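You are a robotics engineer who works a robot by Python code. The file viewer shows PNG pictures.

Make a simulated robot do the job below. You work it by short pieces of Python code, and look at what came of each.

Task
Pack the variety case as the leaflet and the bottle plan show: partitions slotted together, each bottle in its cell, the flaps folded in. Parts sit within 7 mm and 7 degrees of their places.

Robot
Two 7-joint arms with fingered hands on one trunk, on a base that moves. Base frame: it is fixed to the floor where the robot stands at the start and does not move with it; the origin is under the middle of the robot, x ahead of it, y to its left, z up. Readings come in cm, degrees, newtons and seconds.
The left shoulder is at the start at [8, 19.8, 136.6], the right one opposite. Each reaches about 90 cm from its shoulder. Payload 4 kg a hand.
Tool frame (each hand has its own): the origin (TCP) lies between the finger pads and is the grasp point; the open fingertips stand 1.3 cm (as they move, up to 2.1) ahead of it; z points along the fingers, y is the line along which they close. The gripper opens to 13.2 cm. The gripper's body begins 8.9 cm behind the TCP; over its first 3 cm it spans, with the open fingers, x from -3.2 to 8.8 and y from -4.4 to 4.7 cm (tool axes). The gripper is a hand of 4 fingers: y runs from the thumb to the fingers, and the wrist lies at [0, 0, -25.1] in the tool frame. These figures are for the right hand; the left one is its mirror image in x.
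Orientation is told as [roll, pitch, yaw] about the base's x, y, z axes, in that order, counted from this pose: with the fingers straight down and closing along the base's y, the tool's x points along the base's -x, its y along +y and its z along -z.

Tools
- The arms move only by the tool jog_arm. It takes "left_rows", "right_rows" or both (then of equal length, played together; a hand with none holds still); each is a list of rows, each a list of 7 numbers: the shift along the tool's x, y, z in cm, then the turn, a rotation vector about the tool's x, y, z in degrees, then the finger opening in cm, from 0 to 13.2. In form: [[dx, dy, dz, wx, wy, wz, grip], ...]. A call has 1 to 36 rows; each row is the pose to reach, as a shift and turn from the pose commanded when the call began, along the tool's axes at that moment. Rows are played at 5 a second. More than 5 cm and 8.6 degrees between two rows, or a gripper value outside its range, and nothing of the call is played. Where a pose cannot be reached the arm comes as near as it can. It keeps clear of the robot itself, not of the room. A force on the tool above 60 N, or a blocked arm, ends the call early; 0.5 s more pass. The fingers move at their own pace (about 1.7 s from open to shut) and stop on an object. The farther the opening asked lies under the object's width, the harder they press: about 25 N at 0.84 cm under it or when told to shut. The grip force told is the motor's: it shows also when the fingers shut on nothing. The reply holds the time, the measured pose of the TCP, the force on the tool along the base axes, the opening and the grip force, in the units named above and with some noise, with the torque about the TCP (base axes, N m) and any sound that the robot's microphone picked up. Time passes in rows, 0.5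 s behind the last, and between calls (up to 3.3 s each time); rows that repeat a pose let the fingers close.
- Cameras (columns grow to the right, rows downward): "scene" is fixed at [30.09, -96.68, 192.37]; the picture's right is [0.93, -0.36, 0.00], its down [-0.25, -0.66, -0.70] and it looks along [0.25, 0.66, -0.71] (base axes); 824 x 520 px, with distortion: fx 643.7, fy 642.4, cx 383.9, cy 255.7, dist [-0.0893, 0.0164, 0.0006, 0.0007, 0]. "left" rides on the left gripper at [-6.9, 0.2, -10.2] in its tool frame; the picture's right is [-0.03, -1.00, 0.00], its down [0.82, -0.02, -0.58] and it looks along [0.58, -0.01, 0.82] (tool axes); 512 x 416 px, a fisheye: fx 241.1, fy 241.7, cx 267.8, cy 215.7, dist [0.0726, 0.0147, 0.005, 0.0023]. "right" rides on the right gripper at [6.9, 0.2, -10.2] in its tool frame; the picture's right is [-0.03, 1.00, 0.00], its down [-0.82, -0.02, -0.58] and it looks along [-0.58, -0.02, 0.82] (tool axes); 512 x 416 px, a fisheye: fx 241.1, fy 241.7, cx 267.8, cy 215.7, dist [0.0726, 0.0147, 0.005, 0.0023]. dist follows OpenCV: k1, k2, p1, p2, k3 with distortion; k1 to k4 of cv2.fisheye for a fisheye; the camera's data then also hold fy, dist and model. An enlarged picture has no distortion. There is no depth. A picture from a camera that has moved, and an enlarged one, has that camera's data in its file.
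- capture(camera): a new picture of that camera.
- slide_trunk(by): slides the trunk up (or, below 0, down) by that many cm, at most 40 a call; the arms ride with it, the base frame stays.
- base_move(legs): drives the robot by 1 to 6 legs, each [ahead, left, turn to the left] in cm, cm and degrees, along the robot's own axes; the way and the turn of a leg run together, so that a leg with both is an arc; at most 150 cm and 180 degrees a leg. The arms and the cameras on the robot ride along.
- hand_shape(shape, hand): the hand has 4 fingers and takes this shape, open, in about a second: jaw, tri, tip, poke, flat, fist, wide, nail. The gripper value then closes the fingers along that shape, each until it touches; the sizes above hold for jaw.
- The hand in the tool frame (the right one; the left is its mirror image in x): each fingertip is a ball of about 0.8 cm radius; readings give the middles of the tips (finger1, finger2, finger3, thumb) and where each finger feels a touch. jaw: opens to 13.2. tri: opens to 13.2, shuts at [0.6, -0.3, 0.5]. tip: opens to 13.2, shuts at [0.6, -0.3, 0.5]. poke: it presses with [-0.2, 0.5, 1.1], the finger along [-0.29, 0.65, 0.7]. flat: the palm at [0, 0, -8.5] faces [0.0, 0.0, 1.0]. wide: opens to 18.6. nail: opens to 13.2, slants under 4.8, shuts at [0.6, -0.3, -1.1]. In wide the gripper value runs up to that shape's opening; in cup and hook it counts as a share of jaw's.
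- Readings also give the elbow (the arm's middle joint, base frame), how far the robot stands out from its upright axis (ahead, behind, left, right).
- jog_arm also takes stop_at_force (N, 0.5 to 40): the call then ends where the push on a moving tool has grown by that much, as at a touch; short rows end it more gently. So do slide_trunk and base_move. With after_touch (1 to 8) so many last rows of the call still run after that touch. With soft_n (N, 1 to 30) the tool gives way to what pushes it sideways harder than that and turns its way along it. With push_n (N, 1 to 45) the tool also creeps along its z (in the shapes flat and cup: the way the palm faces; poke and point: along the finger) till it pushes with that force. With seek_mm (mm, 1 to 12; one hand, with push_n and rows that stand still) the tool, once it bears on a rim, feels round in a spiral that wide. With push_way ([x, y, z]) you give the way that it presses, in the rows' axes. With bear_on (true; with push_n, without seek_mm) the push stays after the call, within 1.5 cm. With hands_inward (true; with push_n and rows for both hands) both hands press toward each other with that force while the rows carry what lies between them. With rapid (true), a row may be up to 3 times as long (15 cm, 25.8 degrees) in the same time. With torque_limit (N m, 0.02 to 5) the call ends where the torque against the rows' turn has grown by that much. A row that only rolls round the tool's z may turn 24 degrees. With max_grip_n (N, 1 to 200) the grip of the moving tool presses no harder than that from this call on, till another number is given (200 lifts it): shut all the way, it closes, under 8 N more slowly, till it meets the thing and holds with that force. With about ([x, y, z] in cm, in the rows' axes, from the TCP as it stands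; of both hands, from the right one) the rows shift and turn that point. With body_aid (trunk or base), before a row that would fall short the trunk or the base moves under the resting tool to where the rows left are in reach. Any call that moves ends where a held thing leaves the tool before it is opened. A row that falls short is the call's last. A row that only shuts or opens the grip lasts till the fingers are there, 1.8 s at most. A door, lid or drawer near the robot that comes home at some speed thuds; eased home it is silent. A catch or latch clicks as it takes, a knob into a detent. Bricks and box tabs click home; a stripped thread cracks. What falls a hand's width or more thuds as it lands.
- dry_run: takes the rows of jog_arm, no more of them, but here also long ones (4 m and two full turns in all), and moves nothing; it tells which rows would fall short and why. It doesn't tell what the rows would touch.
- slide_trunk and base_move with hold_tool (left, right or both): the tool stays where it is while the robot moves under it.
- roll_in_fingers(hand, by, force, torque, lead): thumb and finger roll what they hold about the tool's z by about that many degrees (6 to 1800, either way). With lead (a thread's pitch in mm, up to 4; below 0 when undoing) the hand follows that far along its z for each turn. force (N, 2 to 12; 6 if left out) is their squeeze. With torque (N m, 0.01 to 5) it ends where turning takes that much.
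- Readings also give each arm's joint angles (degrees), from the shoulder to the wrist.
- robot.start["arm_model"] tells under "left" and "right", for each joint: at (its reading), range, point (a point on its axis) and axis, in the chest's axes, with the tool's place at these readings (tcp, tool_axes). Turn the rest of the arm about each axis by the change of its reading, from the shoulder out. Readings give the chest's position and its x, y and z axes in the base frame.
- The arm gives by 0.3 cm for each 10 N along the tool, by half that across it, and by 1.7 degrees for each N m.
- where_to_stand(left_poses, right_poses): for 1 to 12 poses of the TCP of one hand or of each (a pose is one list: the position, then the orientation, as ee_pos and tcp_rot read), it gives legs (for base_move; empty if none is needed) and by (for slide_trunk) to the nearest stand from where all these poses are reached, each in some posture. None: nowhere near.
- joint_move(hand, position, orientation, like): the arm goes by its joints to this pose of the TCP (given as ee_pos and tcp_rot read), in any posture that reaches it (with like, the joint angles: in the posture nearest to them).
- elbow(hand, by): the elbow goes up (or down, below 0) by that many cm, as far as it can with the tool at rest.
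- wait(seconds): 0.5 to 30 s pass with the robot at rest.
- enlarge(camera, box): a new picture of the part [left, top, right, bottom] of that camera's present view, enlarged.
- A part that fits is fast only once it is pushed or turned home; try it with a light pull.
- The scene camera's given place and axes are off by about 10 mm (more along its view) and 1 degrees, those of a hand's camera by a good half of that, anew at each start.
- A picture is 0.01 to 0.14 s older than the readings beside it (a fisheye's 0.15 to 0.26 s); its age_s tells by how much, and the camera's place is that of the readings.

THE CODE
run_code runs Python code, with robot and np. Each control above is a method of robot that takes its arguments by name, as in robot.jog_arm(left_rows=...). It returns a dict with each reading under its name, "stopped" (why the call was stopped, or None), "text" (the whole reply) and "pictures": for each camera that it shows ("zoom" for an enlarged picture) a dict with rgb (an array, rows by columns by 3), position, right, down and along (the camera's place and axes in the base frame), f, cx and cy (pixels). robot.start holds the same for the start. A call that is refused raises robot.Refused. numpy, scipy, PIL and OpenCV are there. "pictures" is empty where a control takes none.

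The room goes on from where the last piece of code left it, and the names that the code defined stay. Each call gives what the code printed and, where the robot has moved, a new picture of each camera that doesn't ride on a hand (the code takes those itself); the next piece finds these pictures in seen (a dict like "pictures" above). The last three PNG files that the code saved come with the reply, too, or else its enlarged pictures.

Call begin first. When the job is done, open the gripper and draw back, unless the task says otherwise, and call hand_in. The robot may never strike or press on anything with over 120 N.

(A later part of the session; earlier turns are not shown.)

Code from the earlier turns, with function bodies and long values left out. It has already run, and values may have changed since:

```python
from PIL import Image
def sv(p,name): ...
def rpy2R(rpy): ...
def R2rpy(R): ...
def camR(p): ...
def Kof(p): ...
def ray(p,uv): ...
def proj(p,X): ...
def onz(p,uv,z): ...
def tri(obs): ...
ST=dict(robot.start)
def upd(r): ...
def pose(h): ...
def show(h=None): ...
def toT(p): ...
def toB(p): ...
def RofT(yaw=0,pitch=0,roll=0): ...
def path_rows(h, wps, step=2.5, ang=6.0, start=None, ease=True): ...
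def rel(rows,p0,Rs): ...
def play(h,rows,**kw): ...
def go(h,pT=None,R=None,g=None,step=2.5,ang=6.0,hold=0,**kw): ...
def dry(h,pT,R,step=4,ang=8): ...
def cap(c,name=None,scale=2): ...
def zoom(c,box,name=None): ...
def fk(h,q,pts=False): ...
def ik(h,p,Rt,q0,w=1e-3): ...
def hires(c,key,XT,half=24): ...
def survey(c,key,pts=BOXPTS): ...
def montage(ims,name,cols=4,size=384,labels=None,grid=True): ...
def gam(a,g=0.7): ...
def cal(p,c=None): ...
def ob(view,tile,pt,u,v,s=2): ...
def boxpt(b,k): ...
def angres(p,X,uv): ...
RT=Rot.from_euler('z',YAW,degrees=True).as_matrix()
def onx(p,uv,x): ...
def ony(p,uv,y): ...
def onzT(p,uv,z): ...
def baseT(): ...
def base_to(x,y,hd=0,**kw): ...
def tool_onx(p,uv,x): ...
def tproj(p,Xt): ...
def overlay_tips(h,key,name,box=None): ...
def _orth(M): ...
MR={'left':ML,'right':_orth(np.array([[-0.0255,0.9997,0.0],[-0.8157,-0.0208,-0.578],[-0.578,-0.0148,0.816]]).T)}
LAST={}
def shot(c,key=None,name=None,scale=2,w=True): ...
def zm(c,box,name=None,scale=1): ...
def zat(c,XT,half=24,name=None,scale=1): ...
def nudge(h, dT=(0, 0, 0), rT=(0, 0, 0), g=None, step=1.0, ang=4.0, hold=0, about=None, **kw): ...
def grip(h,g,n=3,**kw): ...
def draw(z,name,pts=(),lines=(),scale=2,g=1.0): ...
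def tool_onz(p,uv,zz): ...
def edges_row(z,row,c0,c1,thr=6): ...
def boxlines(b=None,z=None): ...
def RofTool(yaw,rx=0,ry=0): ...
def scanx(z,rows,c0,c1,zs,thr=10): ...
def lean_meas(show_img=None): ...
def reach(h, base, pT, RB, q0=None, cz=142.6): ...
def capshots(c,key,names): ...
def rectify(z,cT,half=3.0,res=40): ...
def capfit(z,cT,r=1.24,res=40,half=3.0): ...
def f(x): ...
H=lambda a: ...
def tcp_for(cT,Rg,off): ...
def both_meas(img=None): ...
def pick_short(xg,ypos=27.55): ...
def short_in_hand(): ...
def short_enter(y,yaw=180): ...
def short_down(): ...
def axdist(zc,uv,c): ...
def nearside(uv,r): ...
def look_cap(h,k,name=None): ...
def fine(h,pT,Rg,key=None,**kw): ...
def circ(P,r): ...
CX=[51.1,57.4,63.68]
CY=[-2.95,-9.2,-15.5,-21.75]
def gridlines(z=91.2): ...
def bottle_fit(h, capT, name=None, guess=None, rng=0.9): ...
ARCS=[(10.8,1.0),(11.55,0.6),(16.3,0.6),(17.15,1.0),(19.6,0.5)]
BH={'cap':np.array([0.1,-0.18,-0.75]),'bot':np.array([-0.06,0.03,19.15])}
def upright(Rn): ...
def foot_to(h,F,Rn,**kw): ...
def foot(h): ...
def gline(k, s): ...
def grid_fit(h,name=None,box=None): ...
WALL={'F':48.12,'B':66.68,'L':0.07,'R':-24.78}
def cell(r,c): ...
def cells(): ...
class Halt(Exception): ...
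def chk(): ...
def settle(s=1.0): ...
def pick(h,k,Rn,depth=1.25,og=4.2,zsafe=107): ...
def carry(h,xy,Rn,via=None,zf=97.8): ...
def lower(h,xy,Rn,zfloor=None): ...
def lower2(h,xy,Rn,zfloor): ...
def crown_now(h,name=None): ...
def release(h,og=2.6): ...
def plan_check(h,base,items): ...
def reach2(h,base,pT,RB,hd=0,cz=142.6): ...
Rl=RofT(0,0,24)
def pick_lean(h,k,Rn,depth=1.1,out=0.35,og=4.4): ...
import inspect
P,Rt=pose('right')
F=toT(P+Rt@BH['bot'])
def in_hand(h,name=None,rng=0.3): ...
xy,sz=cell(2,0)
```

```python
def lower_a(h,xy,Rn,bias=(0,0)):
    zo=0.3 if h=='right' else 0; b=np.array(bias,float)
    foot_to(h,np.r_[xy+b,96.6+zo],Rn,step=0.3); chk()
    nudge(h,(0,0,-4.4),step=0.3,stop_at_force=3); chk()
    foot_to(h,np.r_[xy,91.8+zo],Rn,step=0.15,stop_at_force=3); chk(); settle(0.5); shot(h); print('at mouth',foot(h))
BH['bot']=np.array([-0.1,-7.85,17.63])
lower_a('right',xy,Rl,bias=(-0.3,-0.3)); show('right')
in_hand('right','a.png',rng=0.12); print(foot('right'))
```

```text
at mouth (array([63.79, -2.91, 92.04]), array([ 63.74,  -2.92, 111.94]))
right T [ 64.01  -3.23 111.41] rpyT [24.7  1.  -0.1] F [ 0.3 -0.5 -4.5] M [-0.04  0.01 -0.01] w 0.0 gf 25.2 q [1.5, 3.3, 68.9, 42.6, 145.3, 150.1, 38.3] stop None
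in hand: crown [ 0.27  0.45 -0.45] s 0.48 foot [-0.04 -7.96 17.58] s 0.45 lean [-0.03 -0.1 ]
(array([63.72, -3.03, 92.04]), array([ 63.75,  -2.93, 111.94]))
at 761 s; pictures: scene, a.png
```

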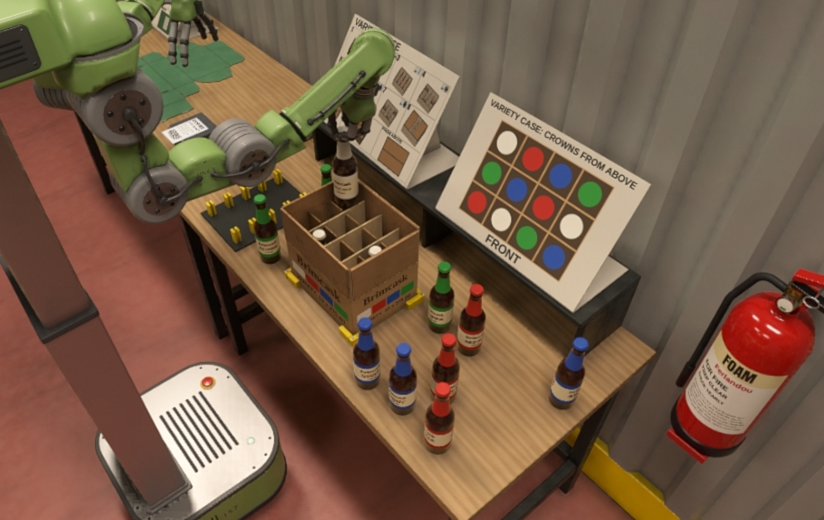

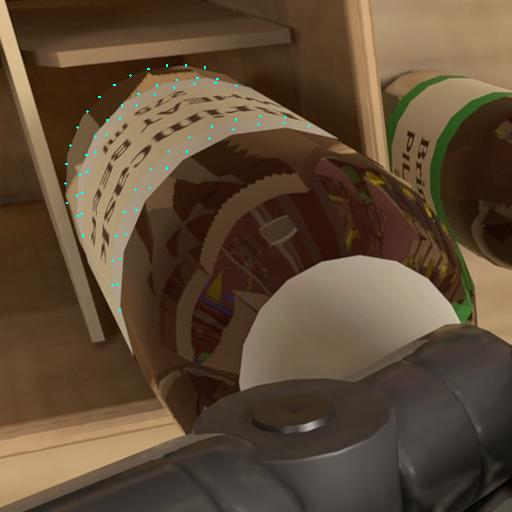

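```python
nudge('right',(-0.05,0,-3),step=0.15,stop_at_force=3); chk(); show('right')
nudge('right',(0,0,-10.5),step=0.4,stop_at_force=3.5); chk(); show('right')
r=settle(0.8); p=shot('right','x','b.png'); print(foot('right'))
z=robot.enlarge(camera='scene',box=[290,130,430,270]); Image.fromarray(z['pictures']['zoom']['rgb']).save('a.png')
```

```text
right T [ 63.81  -3.14 108.39] rpyT [24.8  1.  -0. ] F [-0.3  0.1 -4.8] M [ 0.01 -0.   -0.03] w 0.0 gf 24.8 q [1.5, 2.1, 65.5, 44.2, 149.7, 143.9, 41.8] stop None
right T [63.8  -3.28 97.89] rpyT [24.8  1.  -0.1] F [-0.   0.5 -3.8] M [ 0.03 -0.01  0.03] w 0.0 gf 24.8 q [1.5, 3.4, 49.1, 47.2, 161.6, 124.6, 49.7] stop None
(array([63.51, -3.07, 78.59]), array([63.56, -2.97, 98.49]))
at 773 s; pictures: scene, b.png, a.png
```

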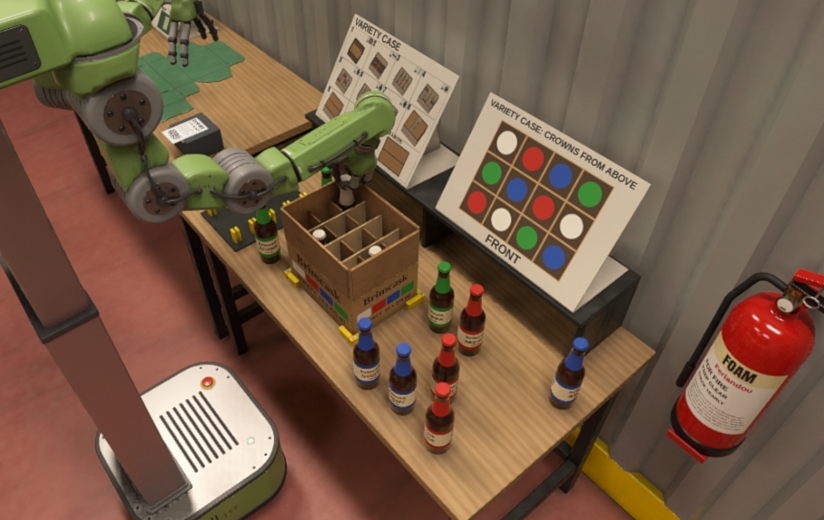

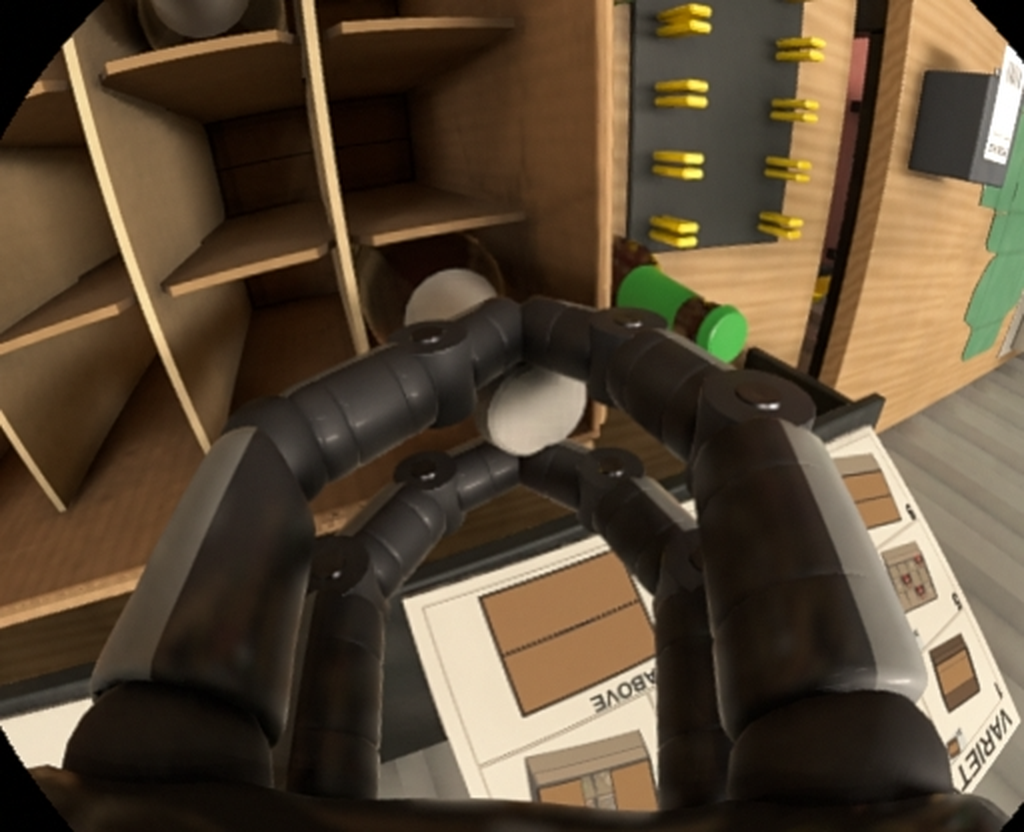

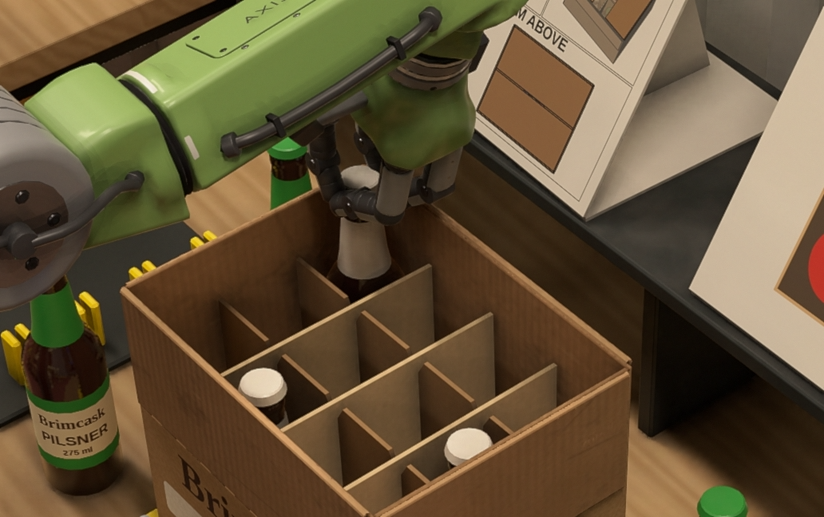

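```python
lower2('right',xy,Rl,73.25); show('right'); print(ST.get('right_touch'), ST.get('right_fingertips'))
p=shot('right','x','b.png')
z=robot.enlarge(camera='scene',box=[300,150,400,250]); Image.fromarray(z['pictures']['zoom']['rgb']).save('a.png')
```

```text
right T [63.87 -3.27 93.86] rpyT [24.8  1.   0.1] F [ 0.4  0.5 -5. ] M [-0.02 -0.03  0.03] w 0.0 gf 24.7 q [1.6, 5.7, 42.3, 48.1, 164.5, 119.4, 51.1] stop None
STOPPED: stopped in row 10 (right hand): the force on the tool changed by as much as was asked; the commanded pose now lies on the row's line, as far along as the tool got
down: force [-0.16  0.3  -1.41] moment [0.02 0.   0.01] foot/crown (array([63.58, -2.94, 73.48]), array([63.59, -2.84, 93.38]))
right T [63.88 -3.03 92.8 ] rpyT [24.7  0.9 -0.1] F [ 0.   0.  -1.3] M [-0.02 -0.05 -0.02] w 0.0 gf 24.7 q [1.5, 6.2, 40.5, 50.3, 163.8, 120.6, 50.9] stop None
[None, [-1.48, 0.3, 0.32], None, None] [[1.81, 0.44, 0.39], [-1.77, 0.4, 0.37], [-1.75, -0.63, 0.42], [1.88, -0.49, 0.36]]
at 782 s; pictures: scene, b.png, a.png
```

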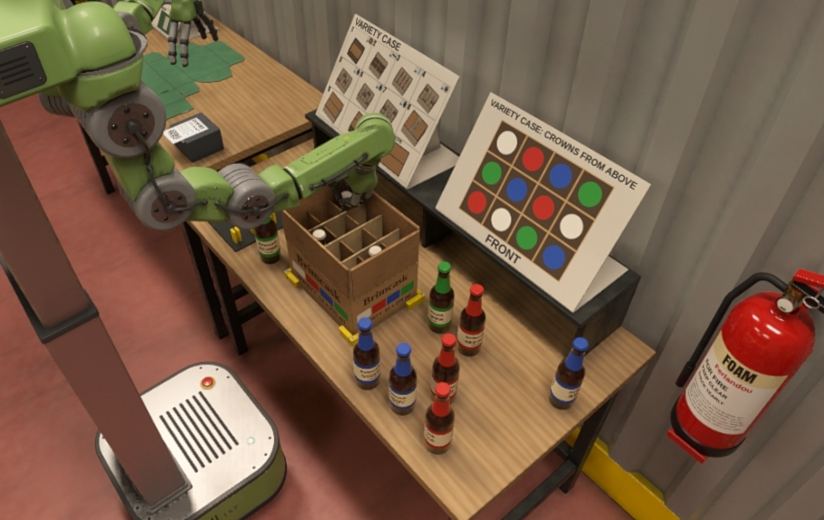

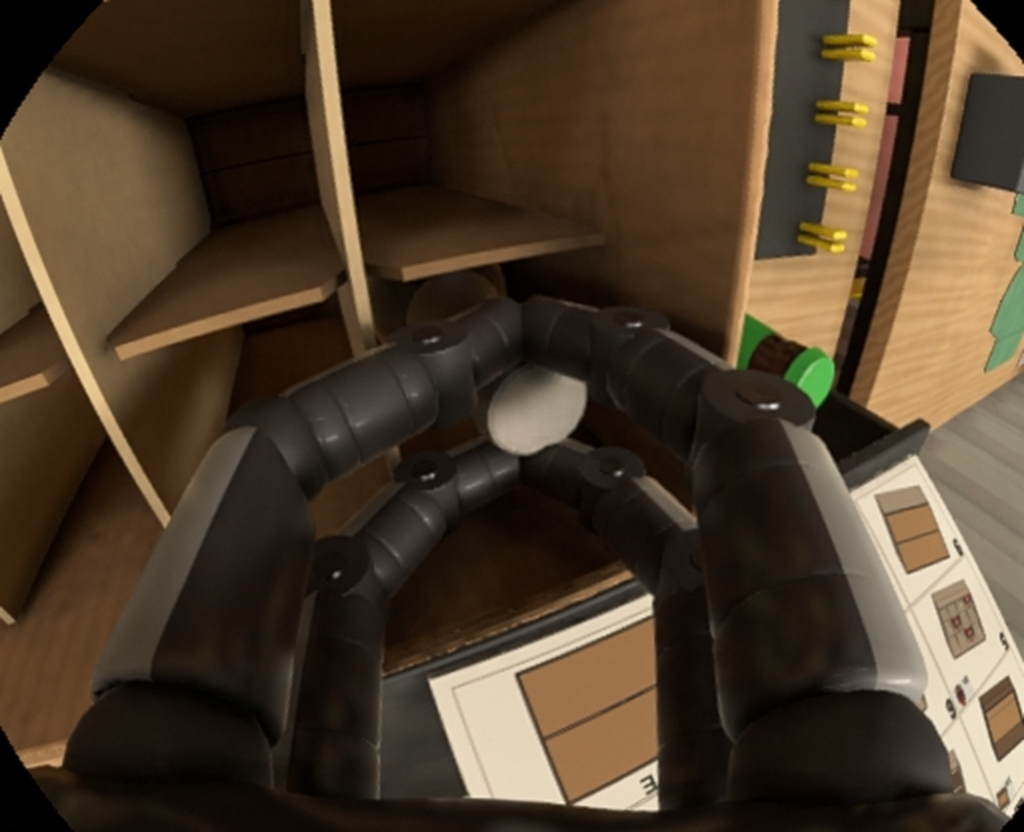

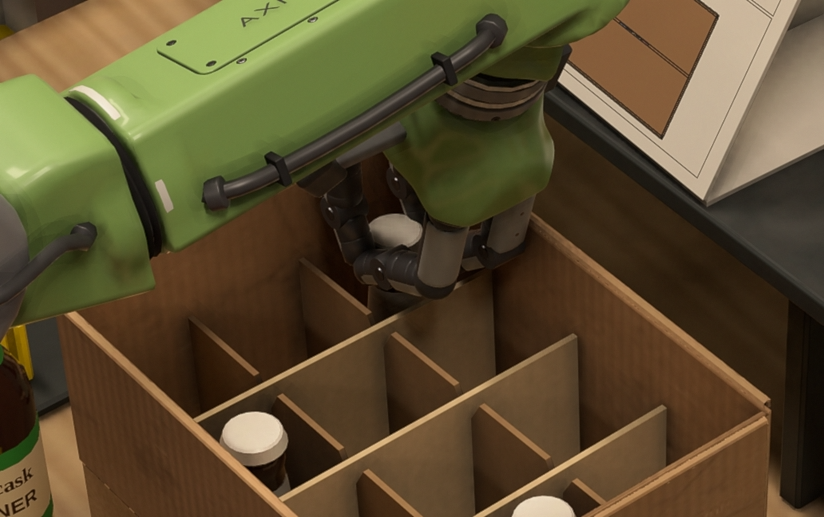

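```python
h='right'
def FM(r,h): return toT(r[h+'_mean force']) if r.get(h+'_mean force') is not None else toT(r[h+'_force']), toT(r[h+'_moment']), r.get(h+'_touch')
r=nudge(h,(0,0,-0.05),step=0.1,hold=4); print(FM(r,h))
grip(h,0.0,n=3,max_grip_n=8); r=grip(h,0.0,n=3,max_grip_n=2); print('eased',FM(r,h))
r=nudge(h,(0,-0.08,0.08),g=1.0,step=0.05,hold=3); print('1.0',FM(r,h),r['right_gripper_width'] if 'right_gripper_width' in r else '')
r=nudge(h,(0,-0.08,0.15),g=1.6,step=0.08,hold=3); print('1.6',FM(r,h))
r=nudge(h,(0,-0.08,0.17),g=2.2,step=0.08,hold=3); print('2.2',FM(r,h)); show(h)
p=shot('right','x','b.png')
```

```text
(array([-0.56, -0.1 ,  0.65]), array([ 0.  , -0.05,  0.02]), None)
eased (array([-0.83, -0.17,  2.15]), array([-0.03, -0.04, -0.01]), None)
1.0 (array([-0.38, -1.82,  0.01]), array([-0.13, -0.06, -0.01]), [[1.31, 1.48, 0.62], [-1.35, 1.52, 0.38], [-1.93, -3.36, -0.24], None]) 
1.6 (array([-0.23, -0.36, -0.89]), array([-0.03,  0.02, -0.05]), [[1.29, 1.48, 0.6], [-1.36, 1.45, 0.56], None, None])
2.2 (array([ 0.01, -1.61, -0.13]), array([0.05, 0.02, 0.06]), [[1.79, 4.29, -0.55], [-1.78, 4.3, -0.65], None, None])
right T [63.94 -3.46 93.38] rpyT [24.9  0.9 -0. ] F [ 1.2 -1.9 -0.3] M [0.05 0.02 0.06] w 2.27 gf 0.0 q [1.8, 6.2, 41.1, 50.4, 163.2, 121.8, 50.2] stop None
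at 793 s; pictures: scene, b.png
```

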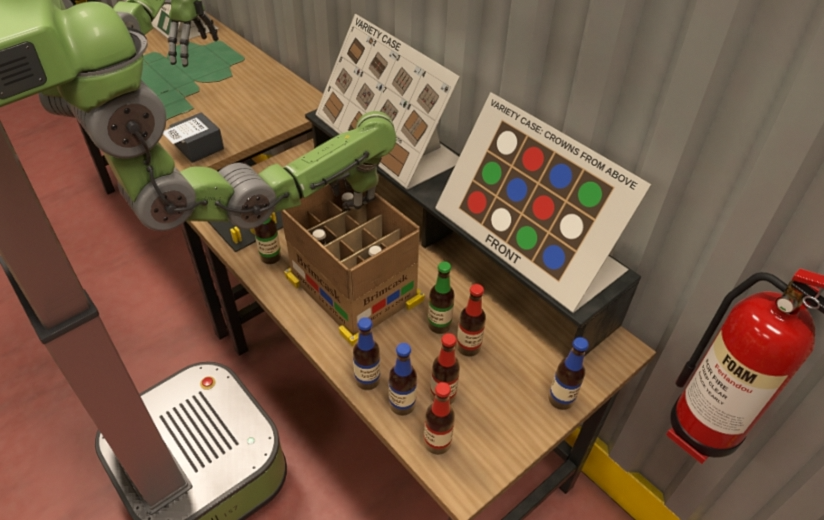

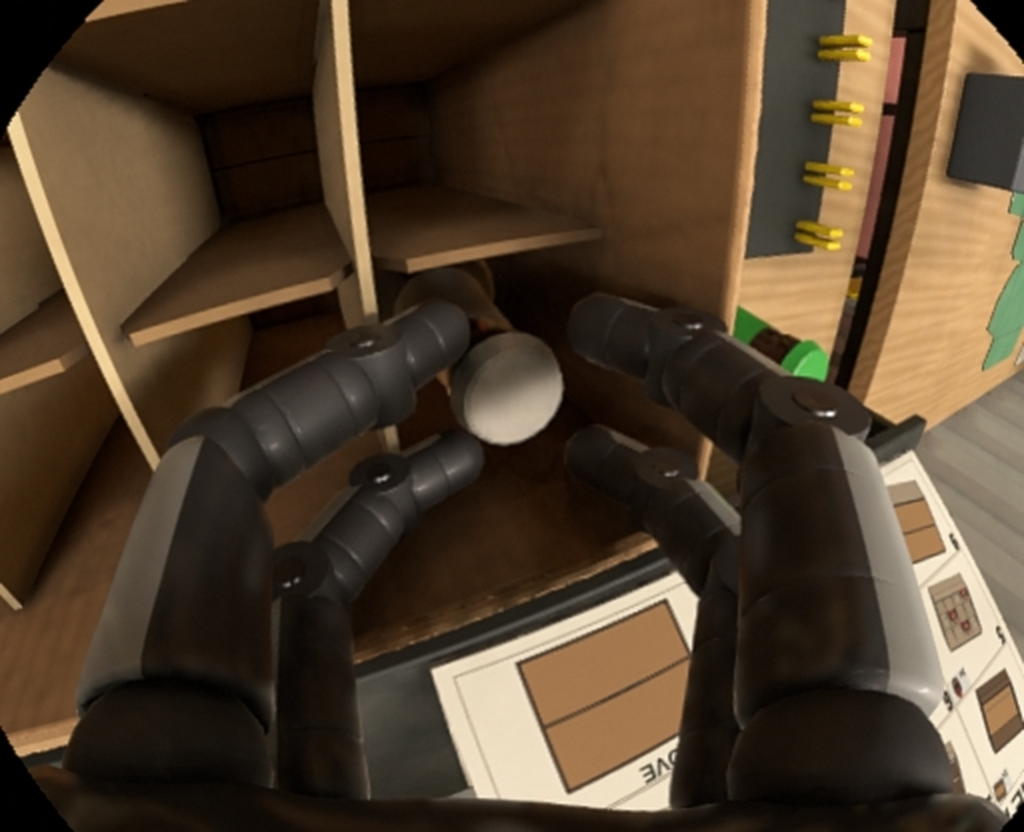

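```python
r=nudge(h,(-0.1,-0.3,0.2),step=0.1,hold=3); print(FM(r,h))
r=nudge(h,(0,-0.1,3),step=0.2,stop_at_force=2.5); chk(); print(FM(r,h))
r=nudge(h,(-0.5,-1,8),step=0.8,stop_at_force=4); chk()
go(h,[58,-12.4,107],RofT(0,0,0),g=13.2,step=1.5,ang=4); settle(1.0); show(h)
shot(h); z=grid_fit(h,'a.png'); cells()
```

```text
(array([ 0.16,  0.02, -0.32]), array([-0.01, -0.04, -0.02]), None)
Traceback (most recent call last):
  File "code110", line 2, in <module>
    r=nudge(h,(0,-0.1,3),step=0.2,stop_at_force=2.5); chk(); print(FM(r,h))
                                                                   ~~^^^^^
  File "code109", line 2, in FM
    def FM(r,h): return toT(r[h+'_mean force']) if r.get(h+'_mean force') is not None else toT(r[h+'_force']), toT(r[h+'_moment']), r.get(h+'_touch')
                                                                                               ~^^^^^^^^^^^^
KeyError: 'right_force'
at 798 s; pictures: scene
```

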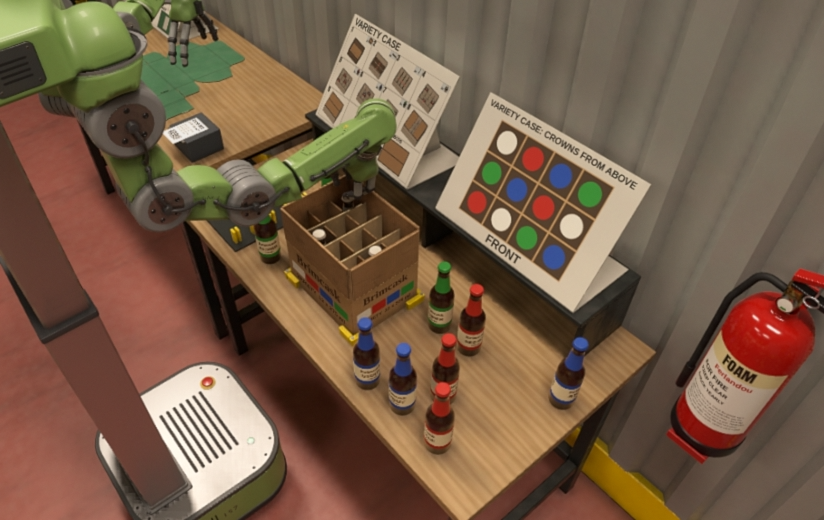

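```python
r=nudge(h,(-0.5,-1,8),step=0.8,stop_at_force=4); chk()
go(h,[58,-12.4,107],RofT(0,0,0),g=13.2,step=1.5,ang=4); settle(1.0); show(h)
shot(h); z=grid_fit(h,'a.png'); cells()
```

```text
right T [ 58.12 -12.44 107.07] rpyT [ 0.1  0.1 -0.1] F [ 0.9 -0.7 -0.9] M [ 0.01 -0.01  0.01] w 13.18 gf 0.0 q [-0.1, -17.0, 85.1, 46.6, 115.7, 152.9, 26.2] stop None
{'S0': '-0.02 -2.9deg s1.00', 'S1': '-0.10 +0.2deg s1.00', 'S2': '-0.12 -0.5deg s1.00', 'L0': '-0.02 -0.5deg s0.85', 'L1': '+0.03 -1.4deg s0.80'}
63.58 -3.10 (6.20 x 6.34) | 63.66 -9.43 (6.04 x 5.72) | 63.74 -15.63 (5.89 x 6.07) | 63.81 -21.87 (5.73 x 5.81)
57.24 -2.94 (5.87 x 6.02) | 57.35 -9.28 (5.98 x 6.05) | 57.45 -15.61 (6.08 x 6.01) | 57.56 -21.85 (6.19 x 5.87)
51.06 -2.78 (5.89 x 5.71) | 51.09 -9.13 (5.94 x 6.39) | 51.12 -15.60 (5.99 x 5.94) | 51.14 -21.82 (6.04 x 5.92)
at 805 s; pictures: scene, a.png
```

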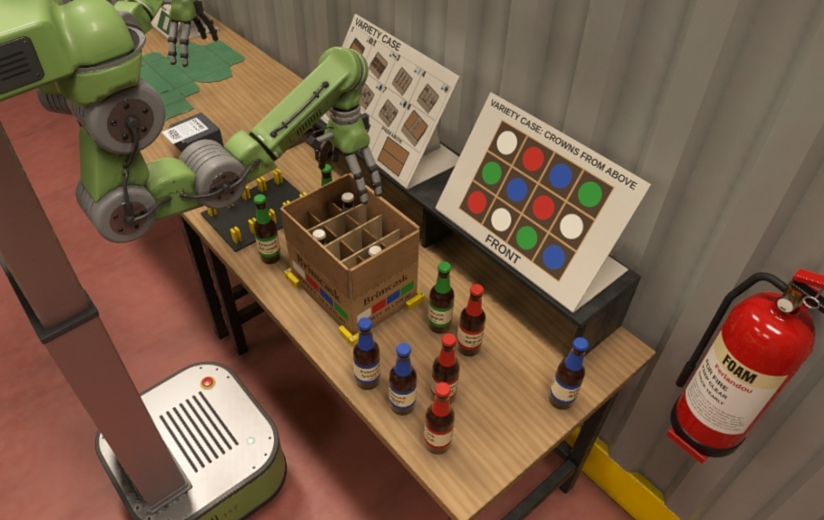

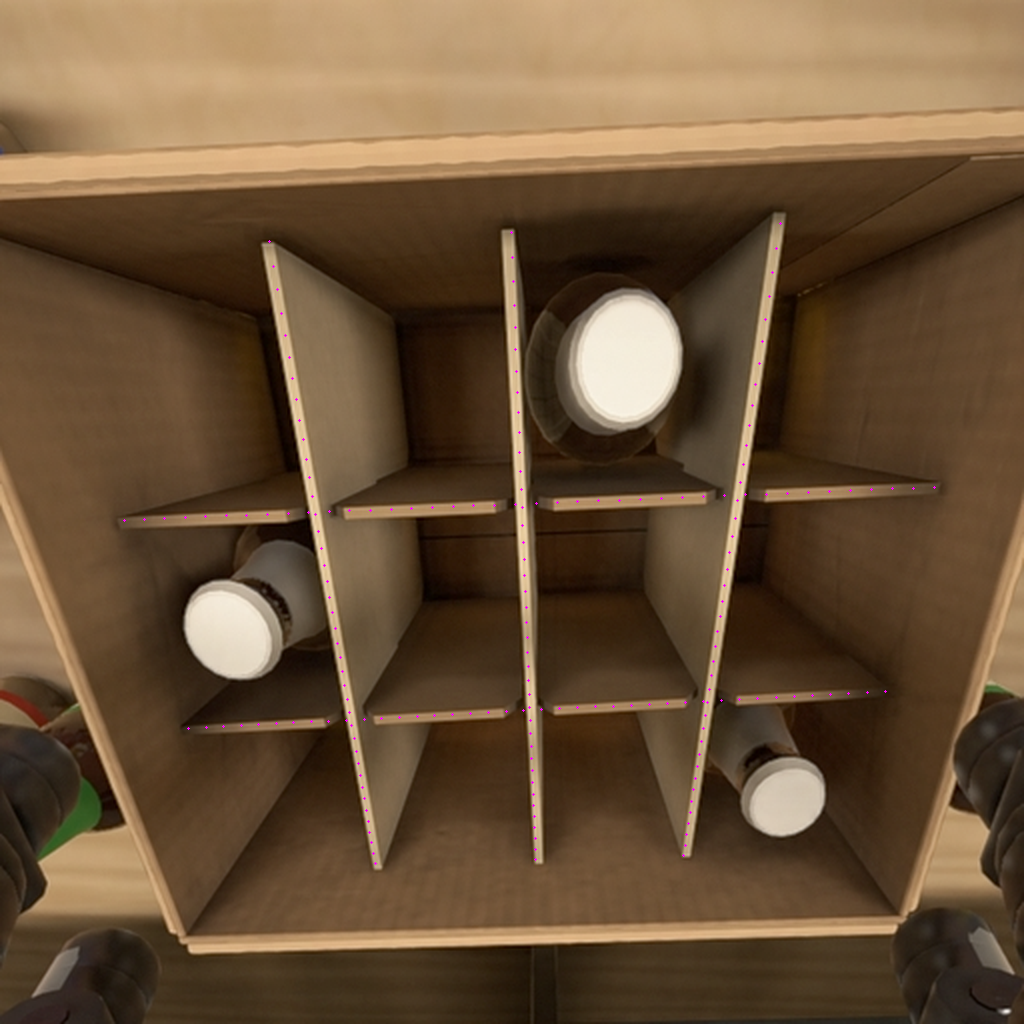

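```python
def FM(r,h): 
    f=r.get(h+'_mean force'); f=r[h+'_ft_force'] if f is None else f
    return toT(f), toT(r[h+'_moment']), r.get(h+'_touch')
R0=RofT(0,0,0)
go(h,[57.4,-6.12,99],R0,g=2.0,step=1.2,hold=2); settle(0.6)
fine(h,[57.4,-6.12,93.2],R0,step=0.6,stop_at_force=3); chk()
fine(h,[57.4,-6.12,91.2],R0,step=0.2,stop_at_force=2); chk(); show(h)
r=grip(h,0.0,n=6,max_grip_n=6); print(FM(r,h), r['right_fingertips'], r['right_width'])
shot(h,'x','b.png'); print(toT(LAST[h]['tcp'][0]),R2rpy(RT.T@LAST[h]['tcp'][1]))
r=grip(h,1.4,n=3); print(FM(r,h))
nudge(h,(0,0,4),step=0.4,stop_at_force=3); chk()
nudge(h,(0,0,6),step=1)
go(h,[58,-12.4,107],R0,g=13.2,step=1.5,ang=4); settle(1.0)
shot(h); z=grid_fit(h,'a.png'); cells()
```

```text
!! off target by 1.95 cm 0.6 deg
right T [57.18 -6.64 91.24] rpyT [-0.1  0.2 -9.7] F [-0.7 -0.6  0.1] M [-0.03  0.02  0.02] w 2.07 gf 0.1 q [-8.2, -10.9, 48.8, 62.4, 136.3, 124.8, 64.4] stop None
(array([0.37, 2.25, 0.25]), array([ 0.04, -0.03,  0.07]), [[1.85, 0.3, 0.48], [-1.93, 0.86, 0.44], [-1.81, 0.51, 0.33], [1.96, 0.1, 0.51]]) [[1.77, 0.86, 0.47], [-1.79, 1.44, 0.46], [-1.77, -0.22, 0.29], [1.83, -0.66, 0.49]] 0.13
[57.19 -5.95 91.27] [ -0.03   0.17 -19.18]
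(array([0.17, 1.18, 0.12]), array([ 0.  , -0.02,  0.03]), [None, [-1.83, 0.88, 0.55], None, None])
!! off target by 1.82 cm 0.7 deg
{'S0': '+0.50 +5.7deg s0.40', 'S1': '+0.03 +5.7deg s0.17', 'S2': '+0.45 +5.7deg s0.22', 'L0': '+0.25 -4.3deg s0.10', 'L1': '-0.20 -4.3deg s0.09'}
63.58 -2.37 (6.20 x 4.87) | 63.66 -8.70 (6.04 x 7.19) | 63.74 -15.00 (5.89 x 4.82) | 63.81 -21.25 (5.73 x 7.07)
57.24 -2.68 (5.87 x 5.50) | 57.35 -9.02 (5.98 x 6.58) | 57.45 -15.33 (6.08 x 5.43) | 57.56 -21.56 (6.19 x 6.44)
51.06 -2.99 (5.89 x 6.13) | 51.09 -9.34 (5.94 x 5.97) | 51.12 -15.65 (5.99 x 6.04) | 51.14 -21.88 (6.04 x 5.81)
at 827 s; pictures: scene, b.png, a.png
```

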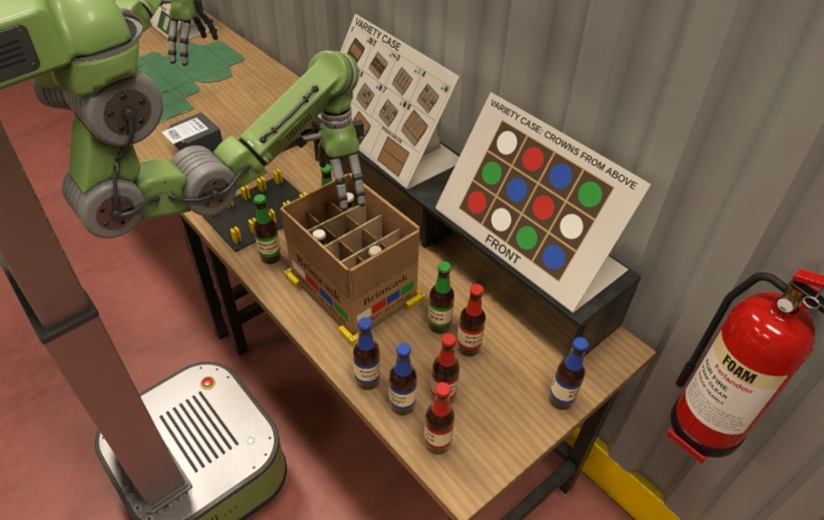

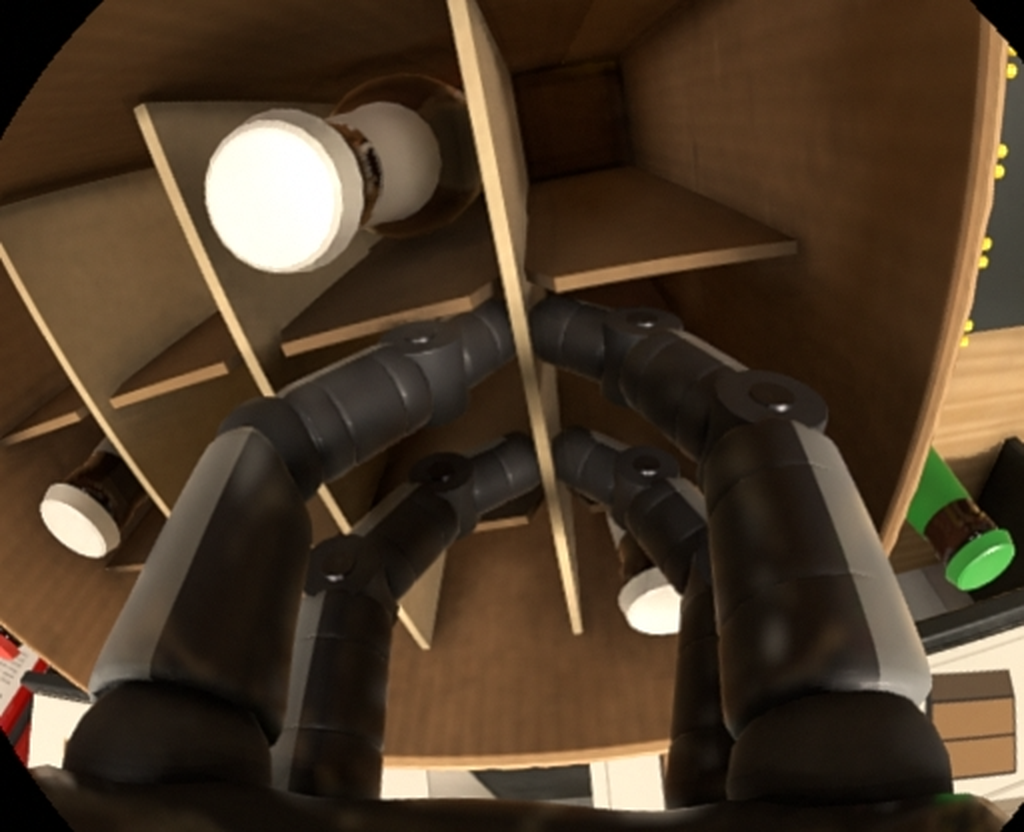

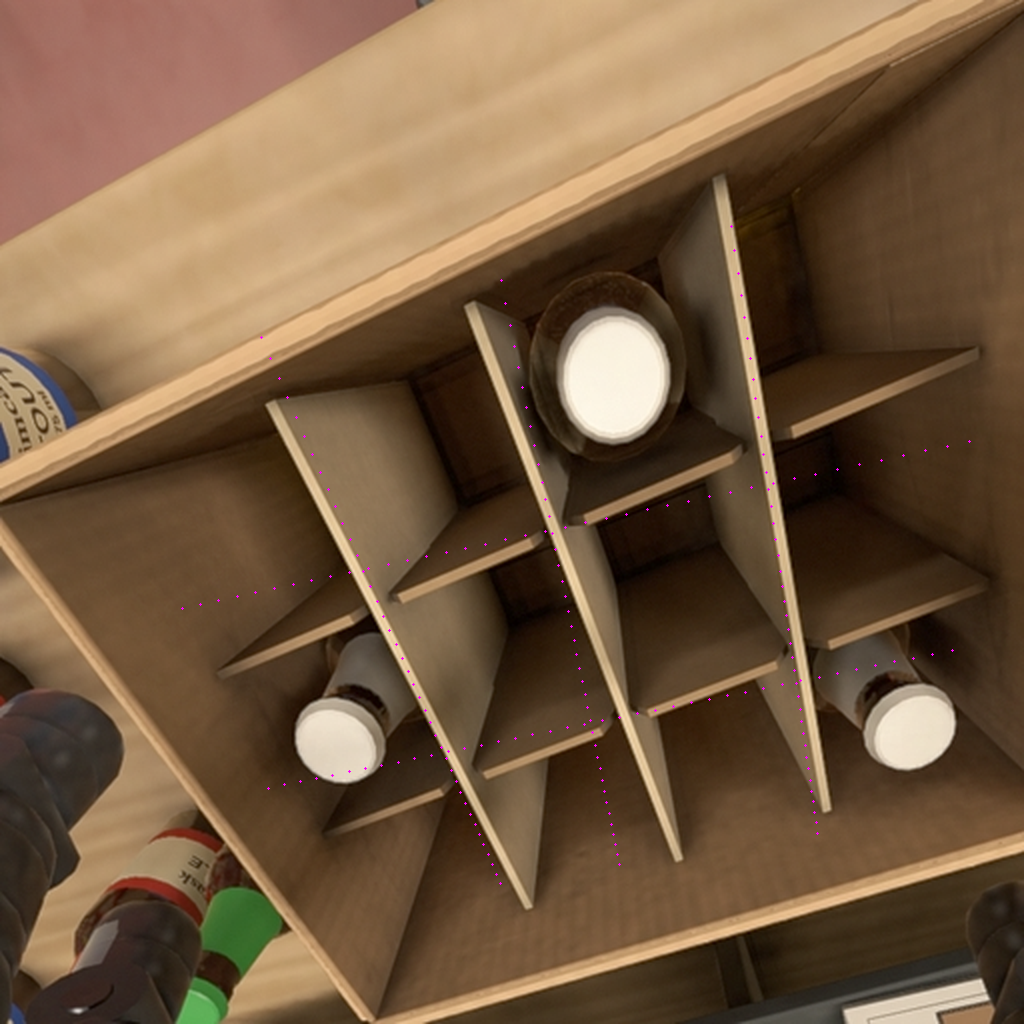

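```python
fn=[k for k,v in list(globals().items()) if inspect.isfunction(v) and 'R0' in v.__code__.co_names]; print(fn)
names=set()
for k,v in list(globals().items()):
    if inspect.isfunction(v) and v.__globals__ is globals(): names|={n for n in v.__code__.co_names if n in globals() and not callable(globals()[n]) and not inspect.ismodule(globals()[n])}
print(sorted(names))
```

```text
['rpy2R', 'R2rpy']
['AM', 'BH', 'BOT', 'BOX', 'CAL', 'CX', 'CY', 'CZ', 'GR', 'GRID', 'LAST', 'MR', 'MT', 'OB', 'PICS', 'R0', 'RT', 'SEAM', 'ST', 'T', 'WALL', 'X', 'YAW', 'ZCAP', 'ZS', 'd_top', 'line', 'o', 'r_', 'robot', 'seen', 'x', 'zc']
at 827 s; pictures: none, as the robot has not moved
```

```python
R0=np.diag([-1.,1,-1])
RV=RofT(0,0,0)
show('right'); p=shot('right'); print(toT(p['tcp'][0]),R2rpy(RT.T@p['tcp'][1]), 'cam-only', R2rpy(RT.T@(camR(robot.capture(camera='right')['pictures']['right'])@MR['right'].T)))
GRID={'S0':[-6.1,0],'S1':[-12.46,0],'S2':[-18.76,0],'L0':[54.24,0],'L1':[60.57,0]}
go(h,[58,-12.4,107],RV,g=13.2,step=1.5,ang=4); settle(1.0); show(h)
shot(h); z=grid_fit(h,'a.png'); cells()
```

```text
right T [ 56.16 -12.48 107.28] rpyT [  0.4  -0.2 -18.6] F [ 0.   0.  -0.7] M [ 0.02 -0.02  0.  ] w 13.1 gf 0.0 q [0.0, -22.7, 82.7, 55.4, 115.3, 153.9, 43.8] stop None
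[ 56.07 -12.43 107.24] [  0.42  -0.17 -18.57] cam-only [  0.45  -0.13 -18.5 ]
right T [ 57.8  -12.27 106.96] rpyT [-0.2  0.2 -0.2] F [-0.6  0.1 -0.3] M [-0.   -0.01  0.  ] w 13.1 gf 0.0 q [-0.3, -17.9, 82.4, 48.9, 118.4, 149.7, 29.1] stop None
{'S0': '-0.07 -2.7deg s1.00', 'S1': '-0.15 +0.2deg s1.00', 'S2': '-0.17 -0.6deg s1.00', 'L0': '-0.25 -1.0deg s0.86', 'L1': '+0.00 -1.6deg s0.79'}
63.56 -3.12 (6.24 x 6.37) | 63.64 -9.47 (6.08 x 5.74) | 63.73 -15.69 (5.90 x 6.09) | 63.81 -21.91 (5.74 x 5.75)
57.07 -2.97 (6.13 x 6.07) | 57.21 -9.33 (6.20 x 6.05) | 57.34 -15.66 (6.26 x 6.01) | 57.48 -21.87 (6.33 x 5.82)
50.91 -2.82 (5.58 x 5.78) | 50.96 -9.19 (5.69 x 6.37) | 51.02 -15.64 (5.79 x 5.92) | 51.07 -21.84 (5.90 x 5.89)
at 830 s; pictures: scene, a.png
```

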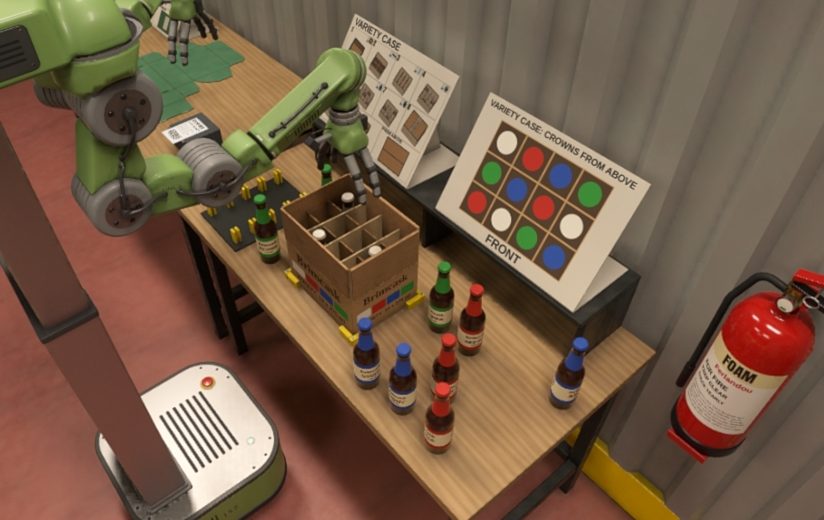

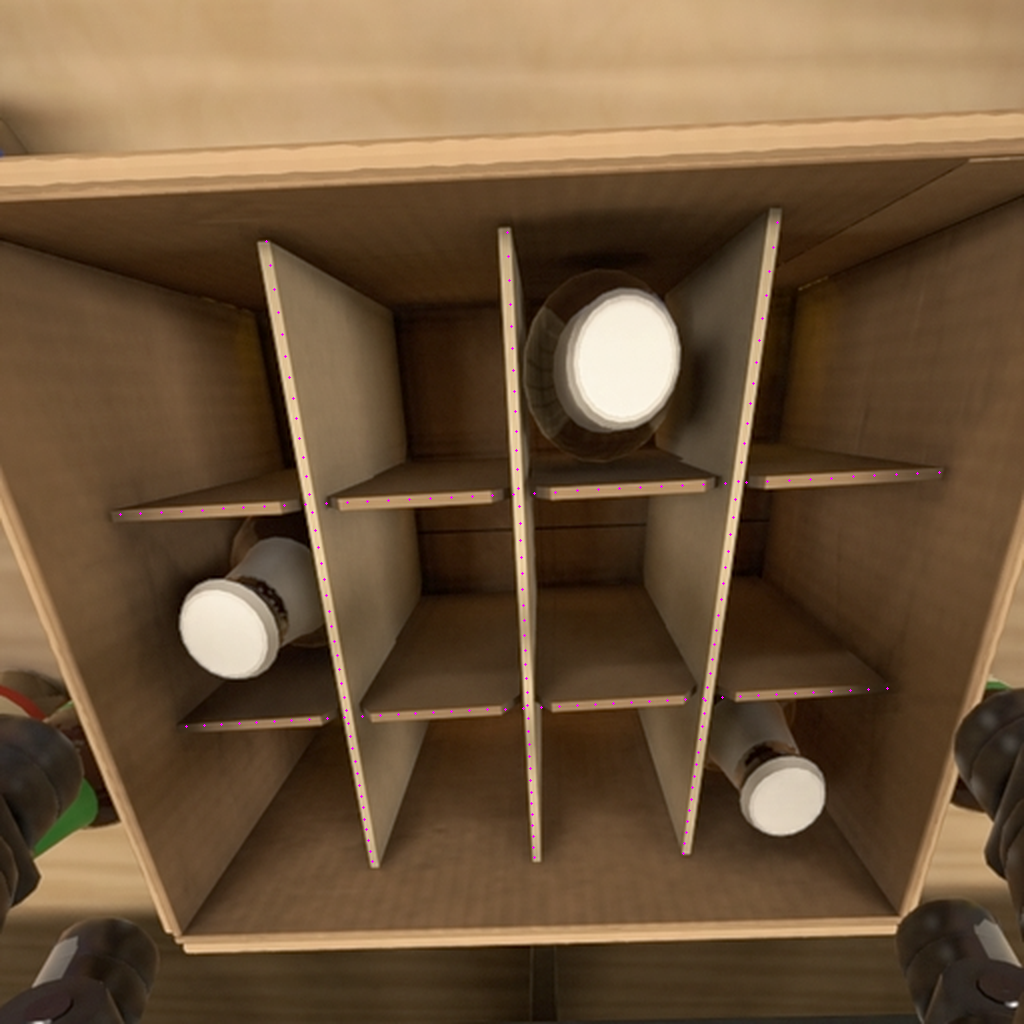

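```python
def crowns(h,cs,name=None):
    V=[];out={}
    for (r_,c_) in cs:
        c0=np.array([CX[r_],CY[c_],93.15 if h=='right' else 92.85]); z=zat(h,c0,34); Xc,sc,v=capfit(z,c0,1.25,half=2.4); V.append(v); out[(r_,c_)]=Xc
        print((r_,c_),Xc,'off',(Xc-c0)[:2],'s %.2f'%sc)
    if name: montage(V,name,min(4,len(V)),256)
    return out
crowns(h,[(2,0),(0,1),(1,3)],'b.png'); print(WALL,GRID)
```

```text
(2, 0) [63.62 -3.46 93.15] off [-0.06 -0.51] s 0.80
(0, 1) [50.96 -9.61 93.15] off [-0.14 -0.41] s 0.86
(1, 3) [ 57.39 -21.71  93.15] off [-0.01  0.04] s 0.81
{'F': 48.12, 'B': 66.68, 'L': 0.07, 'R': -24.78} {'S0': [np.float64(-6.154999999999999), np.float64(-0.04722222222222218)], 'S1': [np.float64(-12.51), np.float64(0.002777777777777867)], 'S2': [np.float64(-18.815), np.float64(-0.011111111111111035)], 'L0': [np.float64(54.01), np.float64(-0.016666666666666618)], 'L1': [np.float64(60.54), np.float64(-0.027083333333333293)]}
at 830 s; pictures: b.png
```

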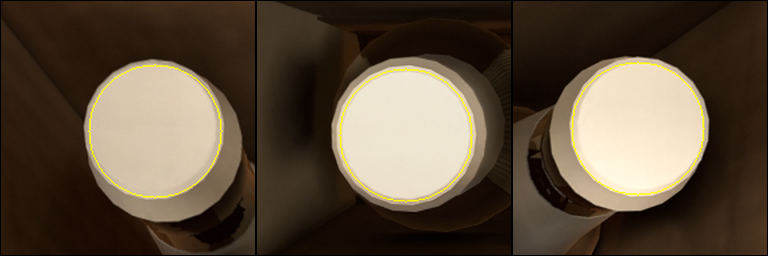

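```python
Rp=RofT(0,0,-7)   # +y pair low, -y pair high
tipL=np.array([0,7.4,0.5]); off=toT(Rp@tipL); print(off, toT(Rp@np.array([0,-7.4,0.5])))
go(h,np.array([63.7,-8.4,99])-off,Rp,g=13.2,step=1.2); chk(); settle(0.6)
fine(h,np.array([63.7,-8.4,93.0])-off,Rp,step=0.5,stop_at_force=3); chk()
fine(h,np.array([63.7,-8.0,90.3])-off,Rp,step=0.2,stop_at_force=2.5); chk(); show(h)
p=shot(h,'x','b.png'); P,Rt=p['tcp']; print([toT(P+Rt@t) for t in p['tips']])
```

```text
[ 0.    7.28 -1.4 ] [-0.   -7.41  0.41]
!! off target by 0.44 cm 0.3 deg
right T [ 63.76 -15.61  91.65] rpyT [-7.2 -0.1  0.2] F [-0.6 -0.5  0.6] M [-0.03  0.03  0.06] w 13.1 gf 0.0 q [-0.2, 4.2, 43.5, 46.8, 134.3, 115.7, 51.3] stop None
[array([61.85, -8.21, 90.23]), array([65.47, -8.2 , 90.28]), array([ 65.45, -22.91,  91.98]), array([ 61.85, -22.92,  92.11])]
at 841 s; pictures: scene, b.png
```

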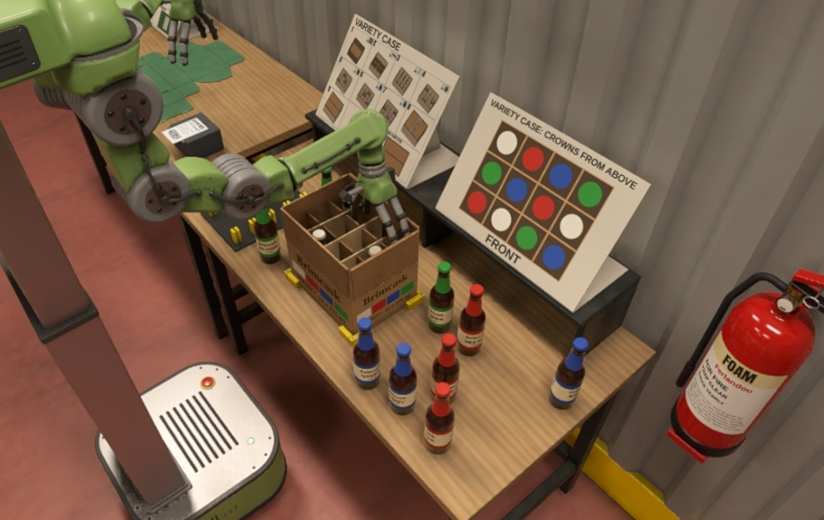

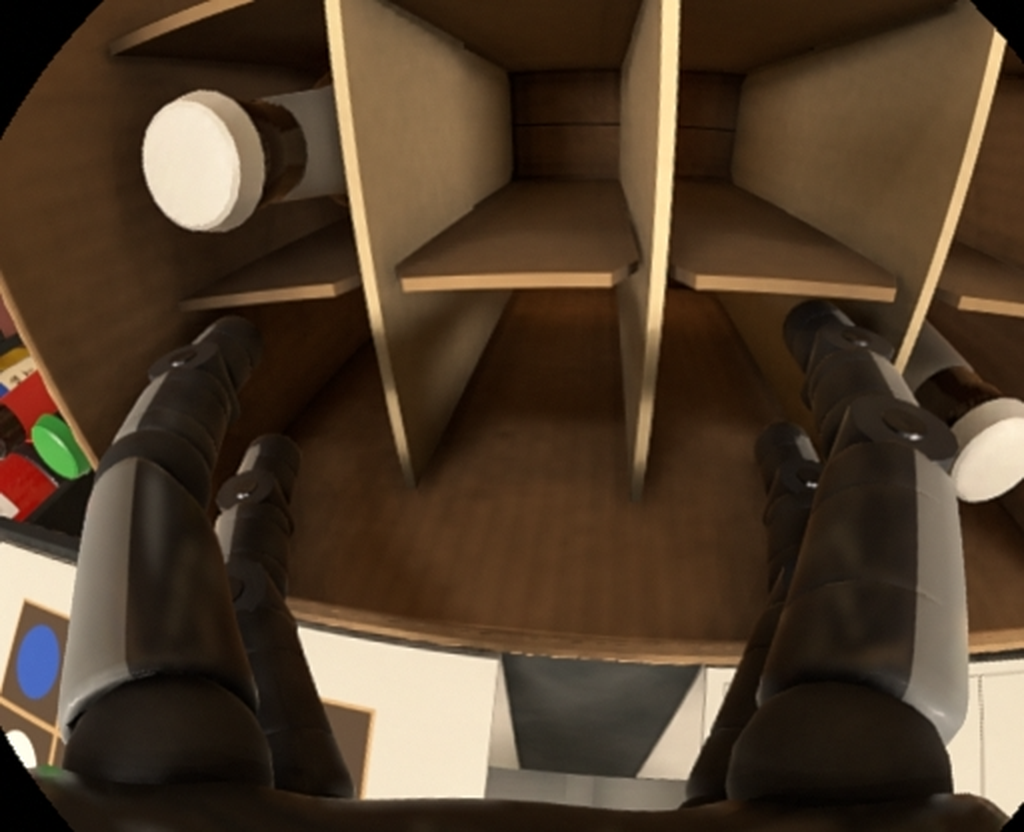

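```python
def cr(h,r_,c_):
    c0=np.array([CX[r_],CY[c_],93.15 if h=='right' else 92.85]); z=zat(h,c0,40); Xc,sc,v=capfit(z,c0,1.25,half=2.4); return (Xc-c0)[:2].round(2),round(float(sc),2)
print(cr(h,2,0))
for d in [0.5,0.2,0.2,0.2,0.15]:
    r=nudge(h,(0,d,0),step=0.1,hold=3); p=shot(h); P,Rt=p['tcp']; F_=FM(r,h)
    print([toT(P+Rt@t)[1].round(2) for t in p['tips'][:2]],F_,cr(h,2,0))
    if abs(F_[0][1])>6: break
p=shot(h,'x','b.png')
```

```text
(array([-0.21, -0.76]), 0.5)
[np.float64(-7.66), np.float64(-7.65)] (array([ 0.1 , -0.09,  0.01]), array([-0.02,  0.04, -0.01]), None) (array([-0.29, -0.79]), 0.47)
[np.float64(-7.38), np.float64(-7.37)] (array([ 0.18,  0.1 , -0.03]), array([-0.02, -0.02,  0.03]), None) (array([-0.16, -0.69]), 0.42)
[np.float64(-7.23), np.float64(-7.27)] (array([ 0.11, -0.53,  0.02]), array([-0.03,  0.02, -0.01]), None) (array([-0.11, -0.59]), 0.42)
[np.float64(-6.97), np.float64(-7.09)] (array([ 0.29, -0.38,  0.03]), array([-0.  , -0.01, -0.01]), [None, [-2.02, 8.11, 0.42], None, None]) (array([ 0.01, -0.39]), 0.44)
[np.float64(-6.99), np.float64(-6.95)] (array([ 0.1 , -0.9 ,  0.44]), array([ 0.  ,  0.  , -0.04]), [None, [-1.84, 8.07, 0.46], None, None]) (array([-0.11, -0.41]), 0.48)
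at 851 s; pictures: scene, b.png
```

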